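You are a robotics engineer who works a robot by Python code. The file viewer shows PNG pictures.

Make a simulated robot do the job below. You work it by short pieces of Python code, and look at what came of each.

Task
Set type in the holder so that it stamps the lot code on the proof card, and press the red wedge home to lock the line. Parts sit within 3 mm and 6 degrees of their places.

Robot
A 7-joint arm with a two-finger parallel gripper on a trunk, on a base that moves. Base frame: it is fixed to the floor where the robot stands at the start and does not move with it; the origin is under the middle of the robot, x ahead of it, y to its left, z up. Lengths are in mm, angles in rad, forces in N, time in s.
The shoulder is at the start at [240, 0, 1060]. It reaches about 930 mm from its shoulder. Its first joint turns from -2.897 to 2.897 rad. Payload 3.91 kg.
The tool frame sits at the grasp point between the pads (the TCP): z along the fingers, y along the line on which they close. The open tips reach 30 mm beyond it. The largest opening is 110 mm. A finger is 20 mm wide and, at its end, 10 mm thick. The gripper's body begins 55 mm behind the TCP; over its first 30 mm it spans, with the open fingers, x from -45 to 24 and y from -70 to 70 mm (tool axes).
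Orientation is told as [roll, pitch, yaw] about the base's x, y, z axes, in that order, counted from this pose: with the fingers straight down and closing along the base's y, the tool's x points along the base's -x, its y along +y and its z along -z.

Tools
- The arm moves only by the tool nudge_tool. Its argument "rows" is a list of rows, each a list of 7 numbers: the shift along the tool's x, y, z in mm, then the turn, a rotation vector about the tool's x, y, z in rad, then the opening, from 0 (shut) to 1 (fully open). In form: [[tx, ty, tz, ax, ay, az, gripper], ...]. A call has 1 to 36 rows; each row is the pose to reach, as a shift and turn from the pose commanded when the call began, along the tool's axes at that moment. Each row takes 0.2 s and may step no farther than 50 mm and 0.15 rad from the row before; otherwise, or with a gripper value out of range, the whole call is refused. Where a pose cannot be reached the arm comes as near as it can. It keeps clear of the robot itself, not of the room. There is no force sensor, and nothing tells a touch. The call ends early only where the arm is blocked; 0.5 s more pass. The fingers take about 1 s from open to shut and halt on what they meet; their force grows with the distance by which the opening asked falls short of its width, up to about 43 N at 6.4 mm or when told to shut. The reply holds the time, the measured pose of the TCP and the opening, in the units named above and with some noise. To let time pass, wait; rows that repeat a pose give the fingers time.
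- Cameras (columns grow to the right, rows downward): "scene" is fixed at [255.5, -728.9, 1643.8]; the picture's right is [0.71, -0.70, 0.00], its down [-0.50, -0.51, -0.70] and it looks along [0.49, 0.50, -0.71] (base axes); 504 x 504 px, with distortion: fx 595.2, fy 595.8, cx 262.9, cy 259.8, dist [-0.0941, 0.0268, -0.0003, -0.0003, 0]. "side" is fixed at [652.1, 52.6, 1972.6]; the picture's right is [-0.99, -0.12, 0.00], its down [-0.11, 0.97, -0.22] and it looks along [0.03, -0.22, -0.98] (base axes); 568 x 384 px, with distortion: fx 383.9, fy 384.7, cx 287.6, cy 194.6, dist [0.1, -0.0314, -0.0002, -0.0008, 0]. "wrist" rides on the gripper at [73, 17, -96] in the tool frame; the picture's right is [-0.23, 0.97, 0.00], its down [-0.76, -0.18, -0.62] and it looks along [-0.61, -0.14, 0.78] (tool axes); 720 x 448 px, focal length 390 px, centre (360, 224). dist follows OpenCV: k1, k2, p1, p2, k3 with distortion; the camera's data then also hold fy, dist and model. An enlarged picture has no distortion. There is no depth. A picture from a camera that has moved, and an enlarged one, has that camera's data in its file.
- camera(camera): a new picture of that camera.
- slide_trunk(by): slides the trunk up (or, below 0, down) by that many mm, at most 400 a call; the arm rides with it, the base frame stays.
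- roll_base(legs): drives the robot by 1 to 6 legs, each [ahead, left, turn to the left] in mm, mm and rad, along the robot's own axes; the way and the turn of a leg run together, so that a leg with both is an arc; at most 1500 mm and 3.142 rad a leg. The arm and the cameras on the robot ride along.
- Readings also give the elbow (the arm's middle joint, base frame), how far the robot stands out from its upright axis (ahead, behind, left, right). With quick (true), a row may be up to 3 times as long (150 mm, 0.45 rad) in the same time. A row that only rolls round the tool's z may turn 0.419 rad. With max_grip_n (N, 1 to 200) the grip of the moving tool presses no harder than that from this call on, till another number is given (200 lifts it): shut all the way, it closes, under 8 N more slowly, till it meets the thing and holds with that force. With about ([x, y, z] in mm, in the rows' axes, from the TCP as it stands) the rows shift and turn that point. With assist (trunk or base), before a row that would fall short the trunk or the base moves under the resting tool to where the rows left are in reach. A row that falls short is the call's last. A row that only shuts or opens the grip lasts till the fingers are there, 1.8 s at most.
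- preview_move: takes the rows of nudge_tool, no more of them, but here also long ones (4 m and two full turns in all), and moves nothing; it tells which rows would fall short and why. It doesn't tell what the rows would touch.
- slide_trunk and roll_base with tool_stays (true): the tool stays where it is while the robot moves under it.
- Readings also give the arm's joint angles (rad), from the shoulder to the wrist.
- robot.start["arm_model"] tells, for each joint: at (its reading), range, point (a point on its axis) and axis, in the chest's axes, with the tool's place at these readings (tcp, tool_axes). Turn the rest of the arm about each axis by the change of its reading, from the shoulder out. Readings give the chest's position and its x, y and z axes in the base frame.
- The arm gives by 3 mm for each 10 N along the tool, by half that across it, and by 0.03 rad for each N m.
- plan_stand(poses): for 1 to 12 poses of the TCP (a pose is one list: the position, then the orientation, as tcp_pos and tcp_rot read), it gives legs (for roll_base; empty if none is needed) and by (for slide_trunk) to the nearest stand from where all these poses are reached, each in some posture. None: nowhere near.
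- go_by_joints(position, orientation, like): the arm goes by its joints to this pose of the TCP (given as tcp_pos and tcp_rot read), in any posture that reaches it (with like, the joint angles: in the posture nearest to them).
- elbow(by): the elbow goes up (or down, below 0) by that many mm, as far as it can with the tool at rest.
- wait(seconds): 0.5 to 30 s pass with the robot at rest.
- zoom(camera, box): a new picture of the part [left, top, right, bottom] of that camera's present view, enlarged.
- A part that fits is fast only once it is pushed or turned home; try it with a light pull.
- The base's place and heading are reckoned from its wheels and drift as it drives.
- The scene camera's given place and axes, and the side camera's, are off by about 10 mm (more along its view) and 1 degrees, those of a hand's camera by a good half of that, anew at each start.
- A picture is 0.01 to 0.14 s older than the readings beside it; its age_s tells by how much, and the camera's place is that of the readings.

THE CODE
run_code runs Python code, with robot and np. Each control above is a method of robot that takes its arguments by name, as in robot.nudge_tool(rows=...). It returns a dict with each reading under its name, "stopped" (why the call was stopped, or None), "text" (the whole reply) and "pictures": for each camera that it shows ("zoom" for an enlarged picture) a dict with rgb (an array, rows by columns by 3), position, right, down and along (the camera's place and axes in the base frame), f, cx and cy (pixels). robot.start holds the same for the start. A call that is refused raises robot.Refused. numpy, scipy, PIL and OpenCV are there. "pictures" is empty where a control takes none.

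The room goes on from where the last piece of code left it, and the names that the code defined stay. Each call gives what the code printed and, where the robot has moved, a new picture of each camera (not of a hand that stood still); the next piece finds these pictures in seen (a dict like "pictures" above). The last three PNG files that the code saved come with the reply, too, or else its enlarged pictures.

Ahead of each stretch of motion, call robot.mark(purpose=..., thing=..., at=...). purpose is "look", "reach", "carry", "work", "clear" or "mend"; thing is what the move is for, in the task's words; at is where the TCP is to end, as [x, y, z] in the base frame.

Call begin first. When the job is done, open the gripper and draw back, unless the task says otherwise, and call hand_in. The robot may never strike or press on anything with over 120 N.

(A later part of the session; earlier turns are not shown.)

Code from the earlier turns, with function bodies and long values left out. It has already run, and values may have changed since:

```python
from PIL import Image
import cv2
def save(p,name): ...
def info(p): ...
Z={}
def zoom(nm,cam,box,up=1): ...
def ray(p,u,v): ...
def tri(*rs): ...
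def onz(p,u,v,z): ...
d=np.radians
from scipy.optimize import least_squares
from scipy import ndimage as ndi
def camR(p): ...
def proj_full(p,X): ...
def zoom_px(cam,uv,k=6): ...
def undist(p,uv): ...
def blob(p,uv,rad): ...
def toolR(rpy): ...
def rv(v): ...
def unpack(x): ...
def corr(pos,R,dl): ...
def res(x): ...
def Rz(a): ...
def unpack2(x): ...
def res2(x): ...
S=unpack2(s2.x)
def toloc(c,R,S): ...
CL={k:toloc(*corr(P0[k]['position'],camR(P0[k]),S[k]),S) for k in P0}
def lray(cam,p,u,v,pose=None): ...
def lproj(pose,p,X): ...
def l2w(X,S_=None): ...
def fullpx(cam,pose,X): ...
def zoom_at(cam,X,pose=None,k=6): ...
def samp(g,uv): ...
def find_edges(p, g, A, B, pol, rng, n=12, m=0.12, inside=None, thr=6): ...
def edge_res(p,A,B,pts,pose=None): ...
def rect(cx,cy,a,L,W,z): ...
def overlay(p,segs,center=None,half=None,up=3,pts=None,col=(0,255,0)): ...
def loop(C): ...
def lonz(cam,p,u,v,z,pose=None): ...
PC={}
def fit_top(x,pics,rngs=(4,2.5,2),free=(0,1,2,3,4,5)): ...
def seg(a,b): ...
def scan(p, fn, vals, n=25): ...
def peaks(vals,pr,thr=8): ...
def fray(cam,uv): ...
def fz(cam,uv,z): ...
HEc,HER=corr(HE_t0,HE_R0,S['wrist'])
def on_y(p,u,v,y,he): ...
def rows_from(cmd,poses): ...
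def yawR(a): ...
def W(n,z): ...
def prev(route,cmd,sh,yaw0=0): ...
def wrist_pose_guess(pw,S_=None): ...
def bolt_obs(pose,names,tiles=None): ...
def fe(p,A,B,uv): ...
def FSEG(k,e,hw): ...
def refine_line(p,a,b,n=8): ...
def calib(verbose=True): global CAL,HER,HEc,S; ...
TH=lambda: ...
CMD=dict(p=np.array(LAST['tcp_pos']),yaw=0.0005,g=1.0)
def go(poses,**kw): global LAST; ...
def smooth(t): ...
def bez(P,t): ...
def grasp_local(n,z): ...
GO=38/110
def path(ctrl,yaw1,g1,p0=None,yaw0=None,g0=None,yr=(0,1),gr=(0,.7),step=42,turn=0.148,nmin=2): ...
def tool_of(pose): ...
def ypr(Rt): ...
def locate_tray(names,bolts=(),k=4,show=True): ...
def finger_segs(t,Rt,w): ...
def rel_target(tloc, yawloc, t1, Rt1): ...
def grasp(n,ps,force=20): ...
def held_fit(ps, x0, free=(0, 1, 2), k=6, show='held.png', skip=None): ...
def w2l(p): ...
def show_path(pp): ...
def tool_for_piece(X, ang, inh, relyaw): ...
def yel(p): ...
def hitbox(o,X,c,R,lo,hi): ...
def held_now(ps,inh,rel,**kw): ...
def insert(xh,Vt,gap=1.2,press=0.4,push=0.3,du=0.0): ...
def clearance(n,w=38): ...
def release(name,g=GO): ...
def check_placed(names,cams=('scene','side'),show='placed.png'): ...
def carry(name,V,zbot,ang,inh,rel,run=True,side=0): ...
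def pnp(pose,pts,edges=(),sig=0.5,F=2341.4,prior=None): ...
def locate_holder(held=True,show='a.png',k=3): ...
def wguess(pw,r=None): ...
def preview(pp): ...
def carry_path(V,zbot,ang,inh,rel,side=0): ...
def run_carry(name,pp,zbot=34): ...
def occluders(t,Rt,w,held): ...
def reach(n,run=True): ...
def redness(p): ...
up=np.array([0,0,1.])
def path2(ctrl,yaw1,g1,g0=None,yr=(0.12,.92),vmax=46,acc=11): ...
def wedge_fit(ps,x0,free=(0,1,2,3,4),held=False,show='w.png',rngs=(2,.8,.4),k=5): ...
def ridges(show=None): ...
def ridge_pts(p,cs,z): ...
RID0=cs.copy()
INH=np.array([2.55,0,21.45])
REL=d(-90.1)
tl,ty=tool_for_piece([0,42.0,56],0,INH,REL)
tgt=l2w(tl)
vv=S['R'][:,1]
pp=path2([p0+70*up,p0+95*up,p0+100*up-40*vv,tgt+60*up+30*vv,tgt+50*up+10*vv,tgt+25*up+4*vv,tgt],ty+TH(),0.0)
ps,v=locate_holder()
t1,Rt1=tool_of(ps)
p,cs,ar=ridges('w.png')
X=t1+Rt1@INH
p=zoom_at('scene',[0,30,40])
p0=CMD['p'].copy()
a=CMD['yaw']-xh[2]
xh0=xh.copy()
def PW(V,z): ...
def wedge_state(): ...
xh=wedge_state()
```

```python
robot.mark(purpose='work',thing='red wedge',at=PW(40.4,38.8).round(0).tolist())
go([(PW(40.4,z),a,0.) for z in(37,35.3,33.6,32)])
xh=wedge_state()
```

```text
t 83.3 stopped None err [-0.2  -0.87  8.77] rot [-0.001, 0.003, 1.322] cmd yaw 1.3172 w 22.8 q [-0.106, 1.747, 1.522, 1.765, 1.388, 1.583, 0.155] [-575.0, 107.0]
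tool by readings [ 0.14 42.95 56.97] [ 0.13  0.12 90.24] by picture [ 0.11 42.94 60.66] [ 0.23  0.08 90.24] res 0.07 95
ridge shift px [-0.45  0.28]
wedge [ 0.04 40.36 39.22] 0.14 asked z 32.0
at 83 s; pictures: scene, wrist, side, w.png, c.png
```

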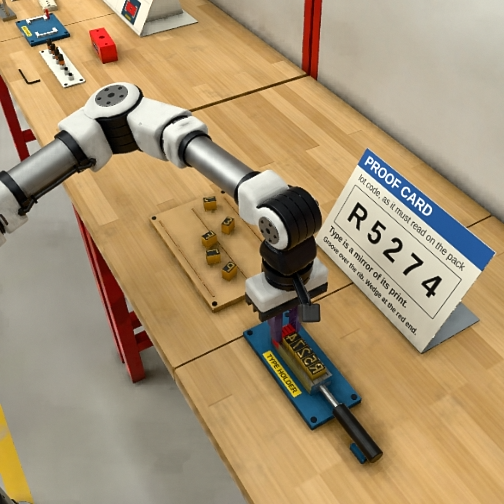

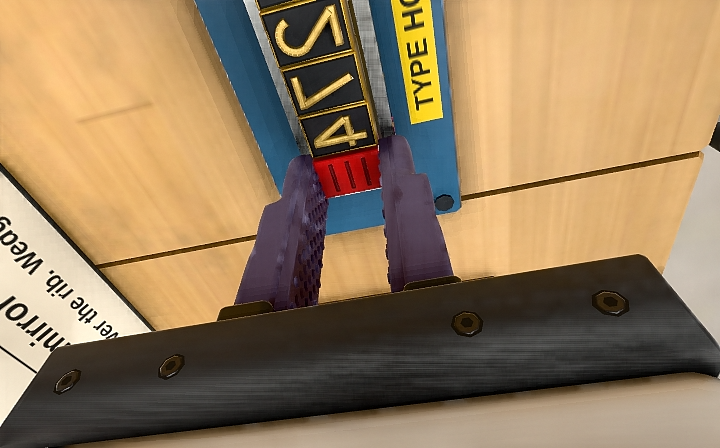

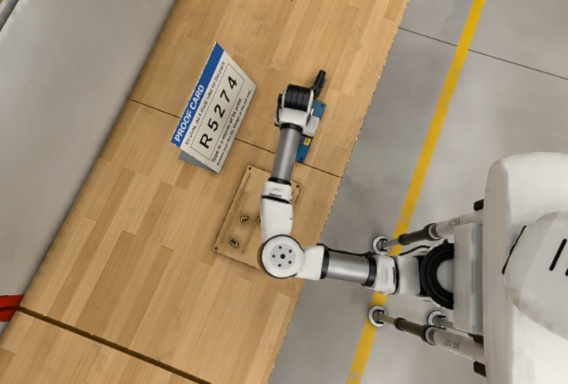

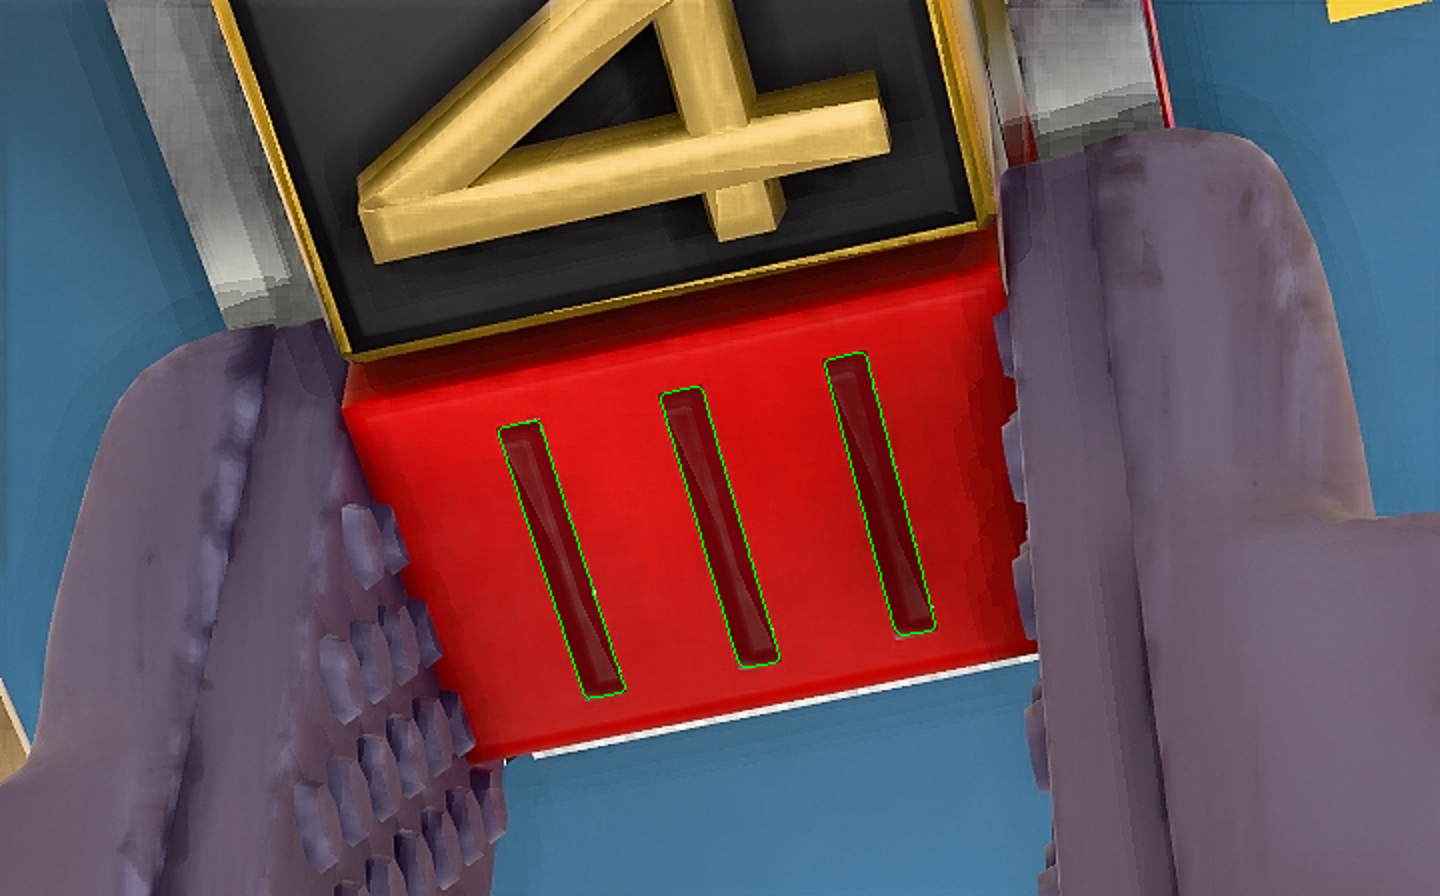

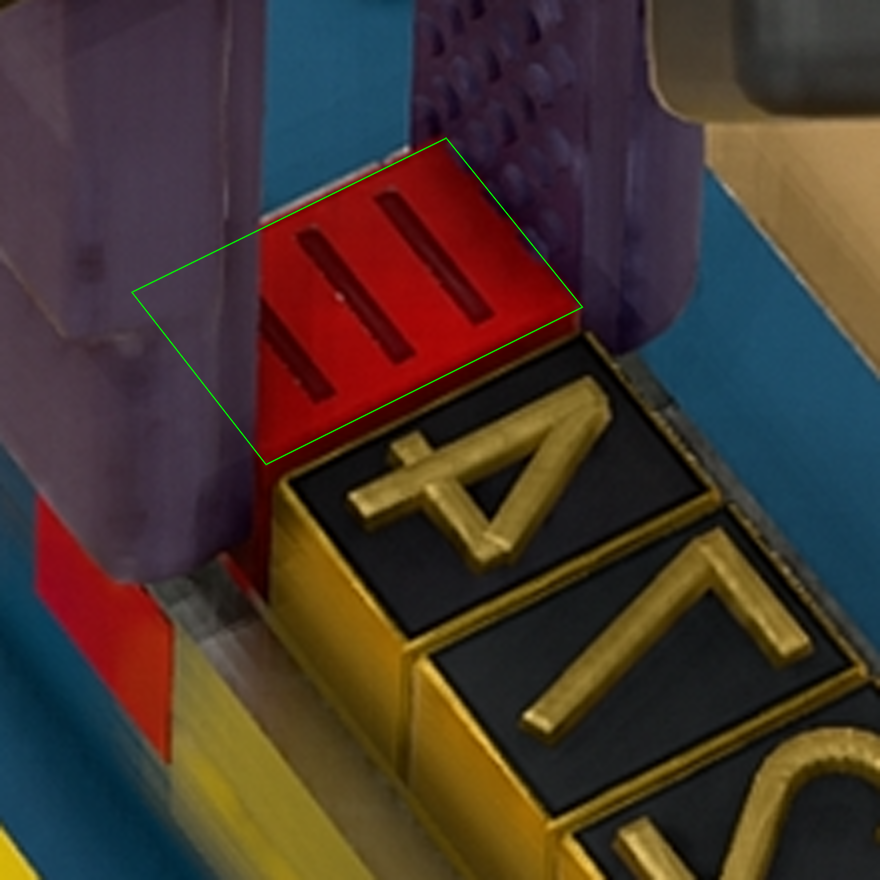

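```python
robot.mark(purpose='work',thing='red wedge',at=PW(40.4,39.3).round(0).tolist())
go([(PW(40.4,z),a,0.) for z in(35.5,39,41,41.6)])
xh=wedge_state()
```

```text
t 84.2 stopped None err [-0.19 -0.97 -0.83] rot [0.0, 0.003, 1.322] cmd yaw 1.3172 w 22.8 q [-0.106, 1.751, 1.52, 1.768, 1.384, 1.583, 0.155] [-575.0, 107.0]
tool by readings [ 0.15 42.92 62.73] [ 0.2   0.06 90.23] by picture [ 0.2  42.9  60.65] [ 0.32  0.04 90.21] res 0.07 100
ridge shift px [-0.42  0.31]
wedge [ 0.09 40.34 39.2 ] 0.11 asked z 41.6
at 84 s; pictures: scene, wrist, side, w.png, c.png
```

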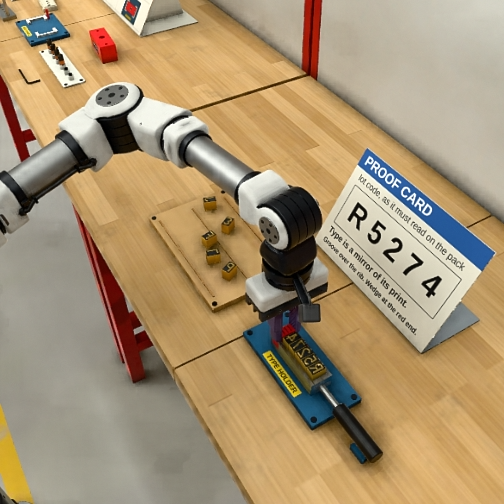

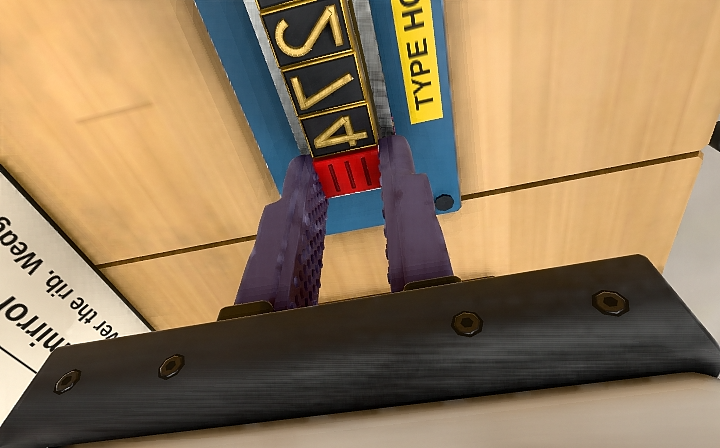

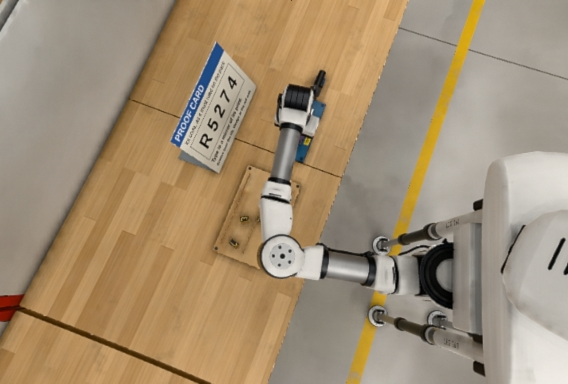

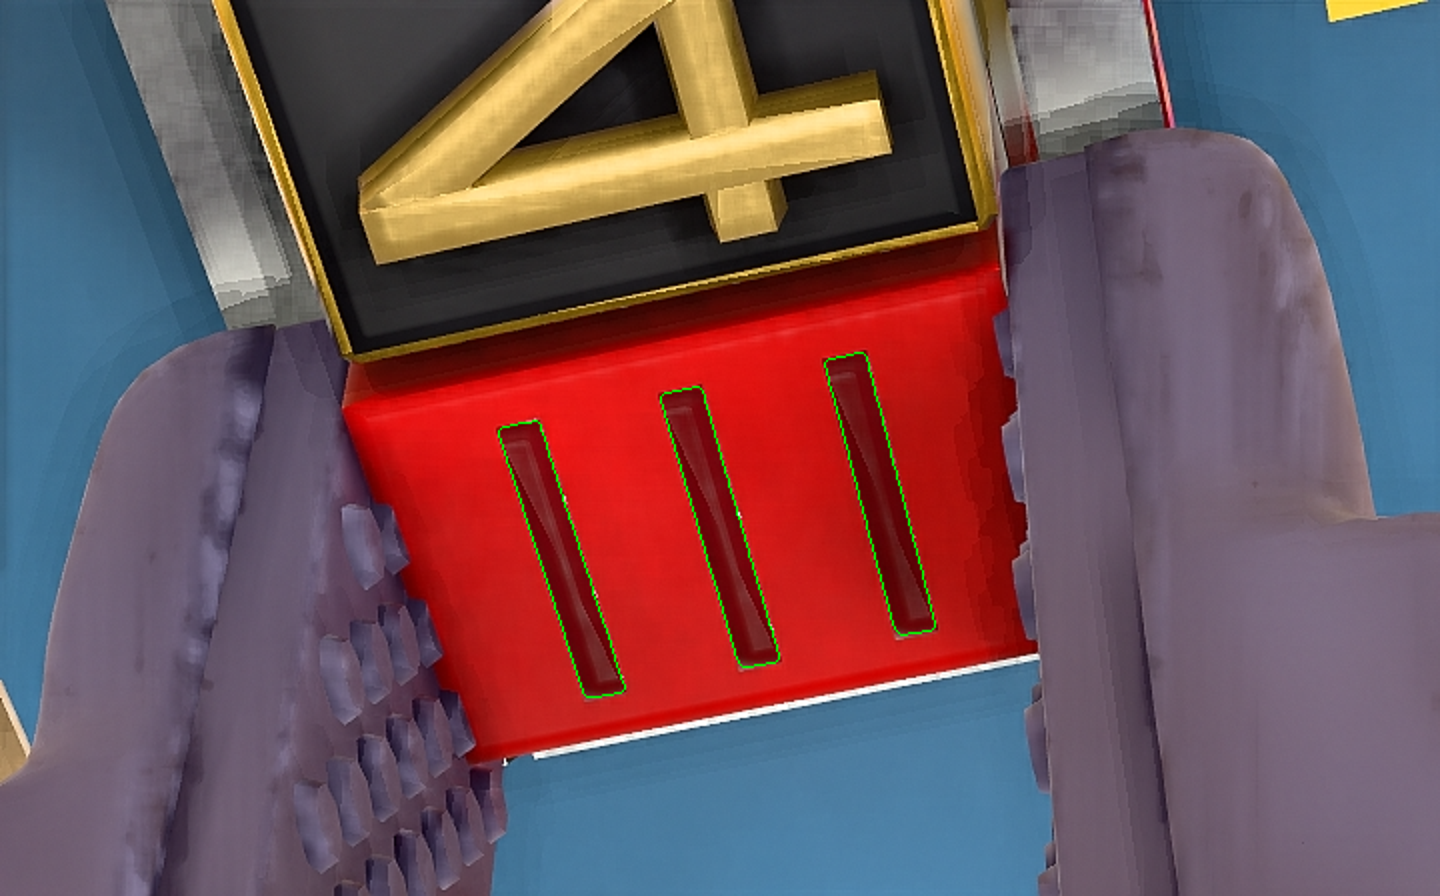

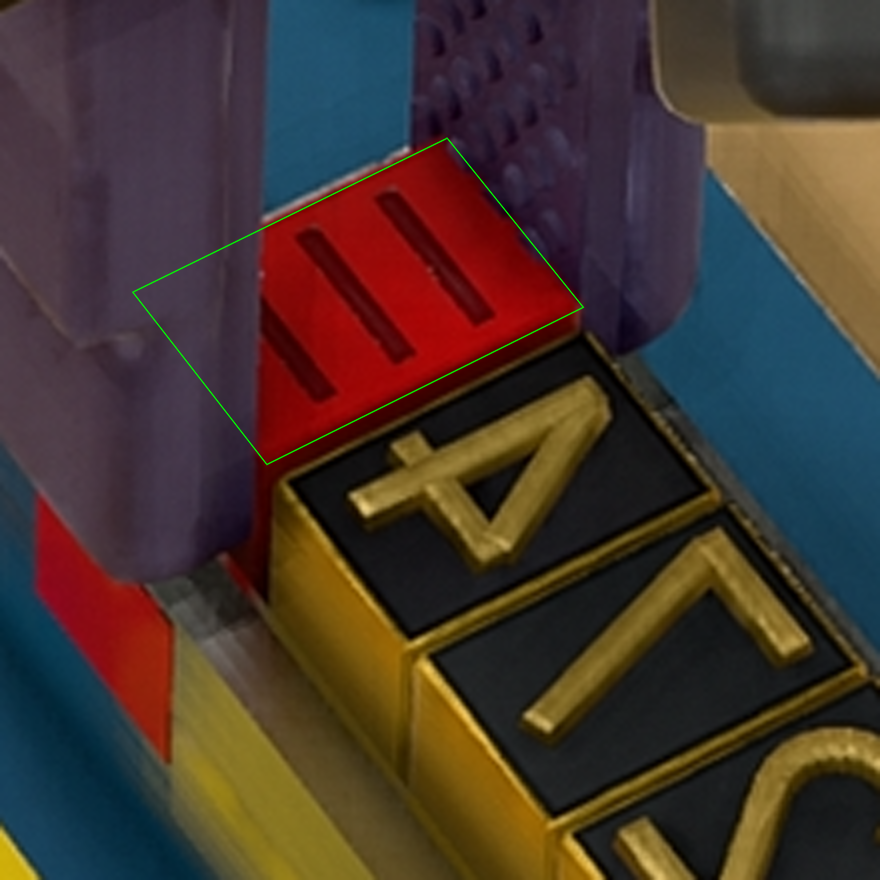

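```python
p1=PW(40.4,39.8); tgt=l2w([-110,50,190])
robot.mark(purpose='clear',thing='red wedge',at=tgt.round(0).tolist())
go([(p1,a,GO)])
pp=path2([p1+70*up,p1+110*up,tgt],a,1.0); show_path(pp); go(pp)
PLACED_=check_placed('R5274')
pics=[zoom_at(c,[0,0,35]) for c in('scene','side')]
x=np.array([0,40.4,0,24,16,39.3]); 
for rng in(3,2):
    C=rect(*x); E=[(p,i,find_edges(p,p['rgb'].astype(float)[...,0]-p['rgb'].astype(float)[...,1],A,B,-1,rng,inside=C.mean(0),m=.15)) for p in pics for i,(A,B) in enumerate(loop(C))]
    def f(y): return np.concatenate([edge_res(p,*loop(rect(y[0],y[1],y[2],24.2,16.2,y[3]))[i],e) for p,i,e in E])
    s_=least_squares(f,x[[0,1,2,5]],loss='soft_l1',f_scale=.3); x[[0,1,2,5]]=s_.x
print('wedge',x,np.degrees(x[2]))
Image.fromarray(np.hstack([overlay(p,[],[0,0,35],hf,u_) for p,hf,u_ in zip(pics,(210,140),(2,3))])).save('final.png')
for n in 'J3FLP':
    xx,e,_=fit_top(PC[n],[zoom_at(c,[*PC[n][:2],21]) for c in('scene',)],rngs=(2,2),free=(0,1,2)); print(n,xx[:2]-PC[n][:2],np.degrees(xx[2]-PC[n][2]).round(1))
```

```text
t 85.0 stopped None err [ 0.01 -0.97  1.47] rot [0.0, 0.003, 1.322] cmd yaw 1.3172 w 37.8 q [-0.106, 1.751, 1.52, 1.766, 1.384, 1.583, 0.155] [-575.0, 107.0]
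   [ 0. 43. 72.] 90 0.45;   [-0. 43. 93.] 90 0.55;   [ -4.  44. 124.] 90 0.66;   [-23.  45. 156.] 90 0.76;   [-49.  46. 173.] 90 0.86;   [-73.  48. 182.] 90 0.97;   [-91.  49. 186.] 90 1.0;   [-104.   50.  189.] 90 1.0;   [-110.   50.  190.] 90 1.0;
t 87.1 stopped None err [ 1.73 -0.24  0.84] rot [0.0, 0.001, 1.322] cmd yaw 1.3172 w 109.7 q [-0.159, 1.93, 1.241, 1.958, 1.108, 1.717, -0.073] [-575.0, 107.0]
R [  0.09 -41.01  39.77] 0.27 0.24
5 [ -0.1  -25.03  39.81] 0.49 0.26
2 [ 0.16 -9.03 39.77] 0.54 0.27
7 [-0.17  7.01 39.72] 0.54 0.31
4 [-0.54 22.98 39.77] 0.47 0.26
wedge [-0.15 40.49 -0.   24.   16.   39.5 ] -0.08003657384949661
numpy/_core/fromnumeric.py:3860: RuntimeWarning: Mean of empty slice.
  return _methods._mean(a, axis=axis, dtype=dtype,
numpy/_core/_methods.py:144: RuntimeWarning: invalid value encountered in scalar divide
  ret = ret.dtype.type(ret / rcount)
J [0. 0.] 0.0
3 [ 0.38 -0.23] -6.0
F [0.58 0.02] -23.1
L [0. 0.] 0.0
P [0. 0.] 0.0
at 87 s; pictures: scene, wrist, side, placed.png, final.png
```

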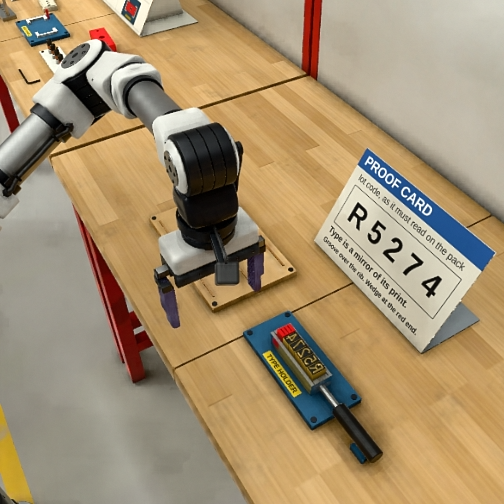

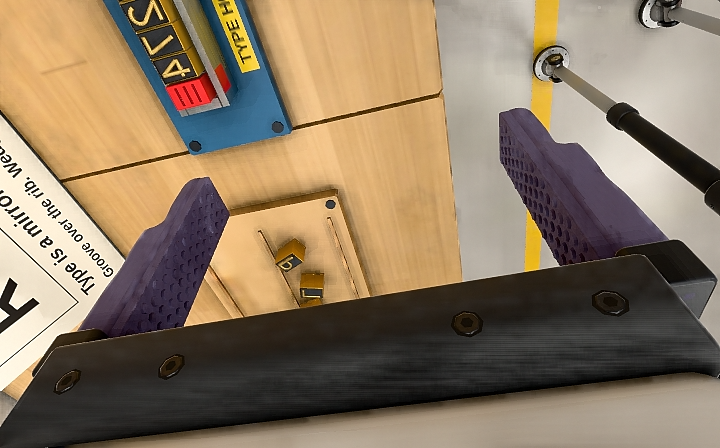

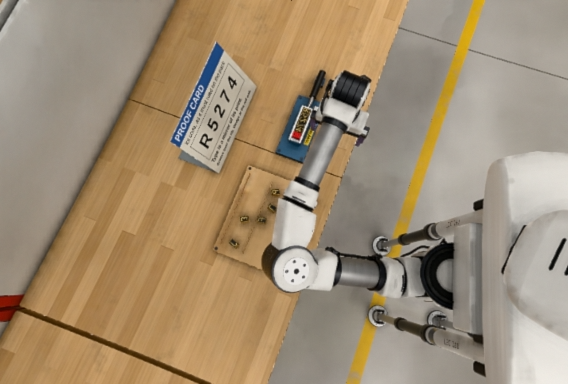

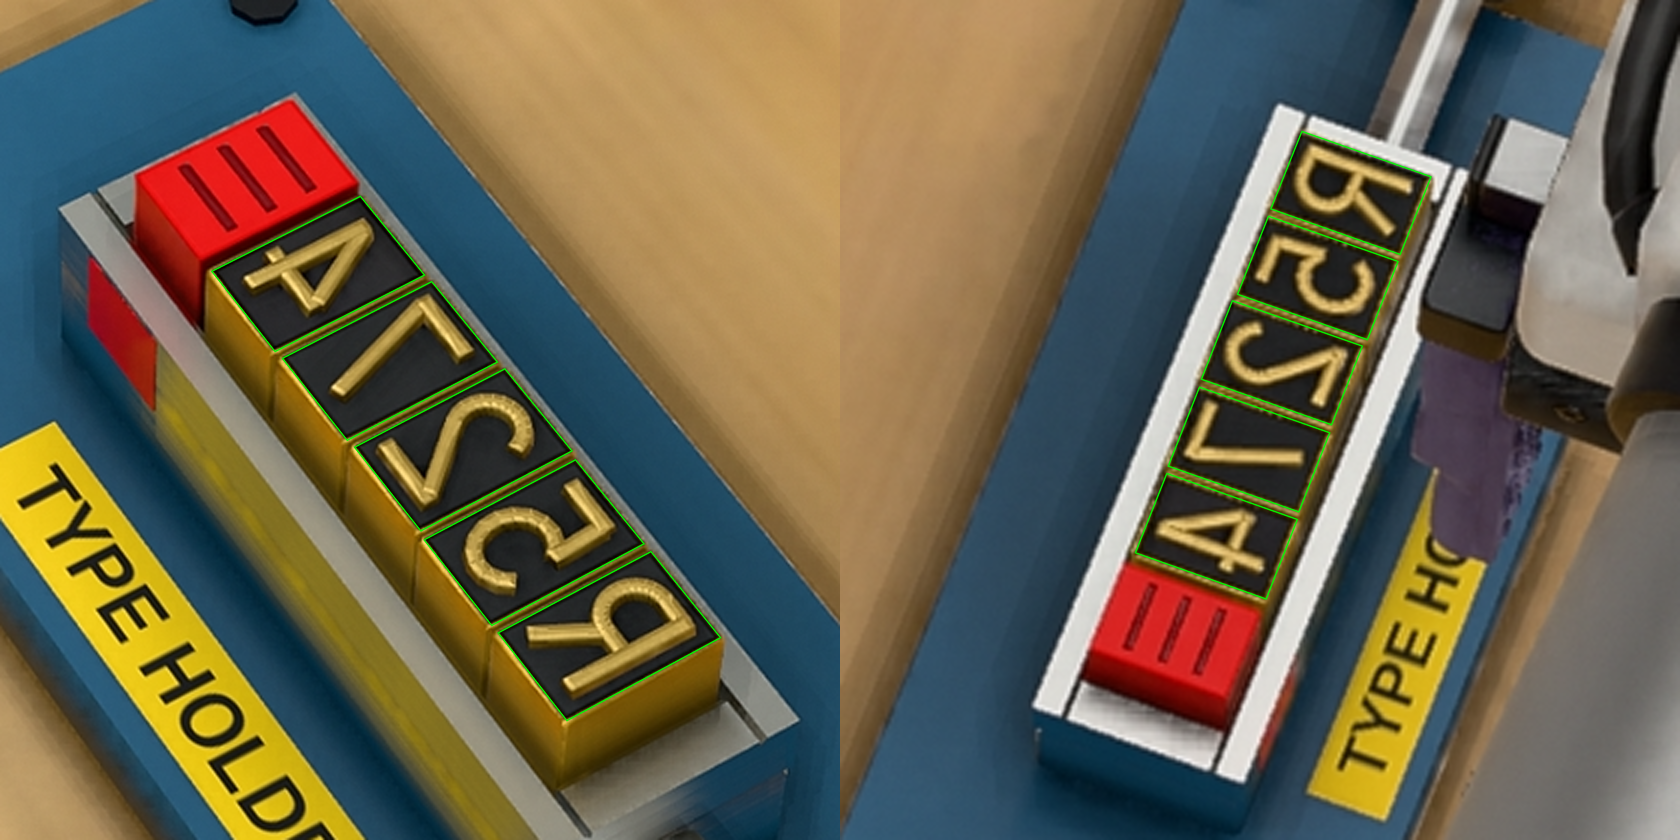

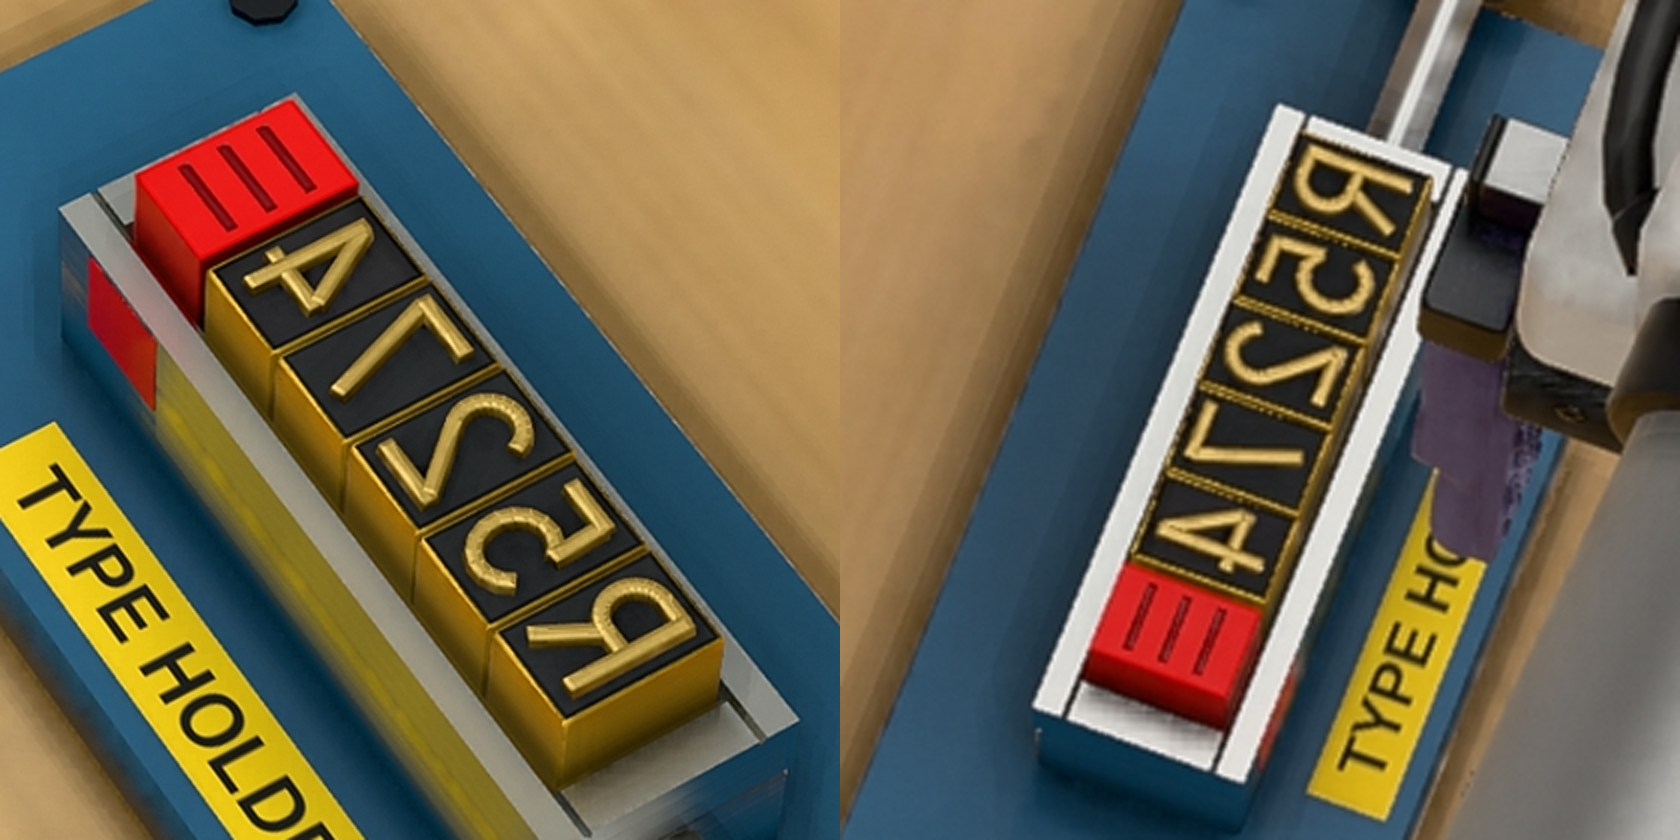

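```python
for n in 'J3FLP':
    xx,e,_=fit_top(PC[n],[zoom_at('side',[*PC[n][:2],21])],rngs=(2,2),free=(0,1,2)); print(n,xx[:2]-PC[n][:2],np.degrees(xx[2]-PC[n][2]).round(1),round(e,2))
p=zoom_at('scene',[0,0,35]); vs,us=np.meshgrid(np.arange(-55,55,.125),np.arange(16,-16,-.125)); uv=lproj(p['pose'],p,np.stack([us,vs,np.full_like(us,40.2)],-1))-.5
# seen from above, with the glyphs upright, left is +V; laying -V at the left mirrors it, as the print does
Image.fromarray(cv2.remap(p['rgb'],uv[...,0].astype('f4'),uv[...,1].astype('f4'),cv2.INTER_CUBIC)).save('print.png')
zoom('s_tray3','side',[205,175,305,260],1.5);
```

```text
J [-0.02  0.07] 0.8 0.48
3 [0.01 0.19] -0.1 0.51
F [ 0.06 -0.  ] 0.6 0.5
L [0.02 0.05] 0.5 0.5
P [ 0.06 -0.1 ] 0.6 0.26
s_tray3 {'f': 1736.7, 'cx': 430.4, 'cy': 88.3} (383, 568, 3)
at 87 s; pictures: print.png, s_tray3.png
```

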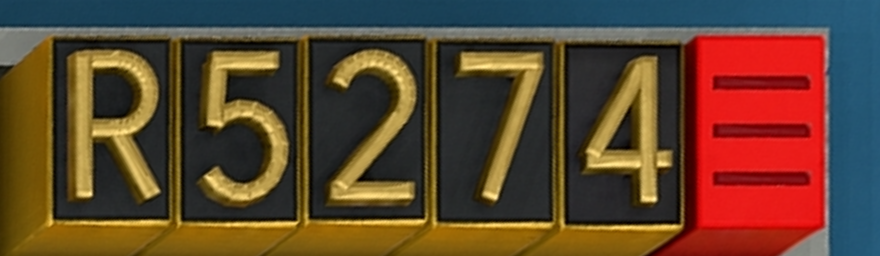

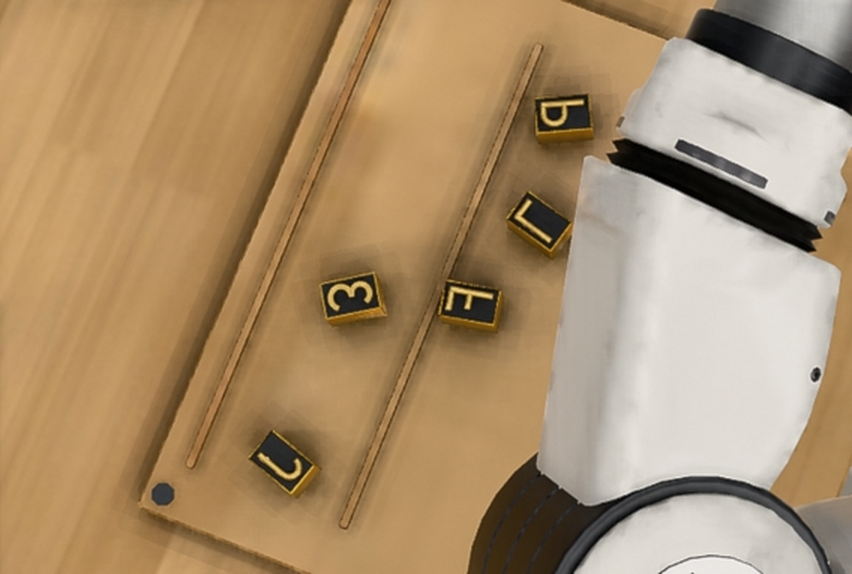

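Request:
hand_in()

```text
Handed in.
```

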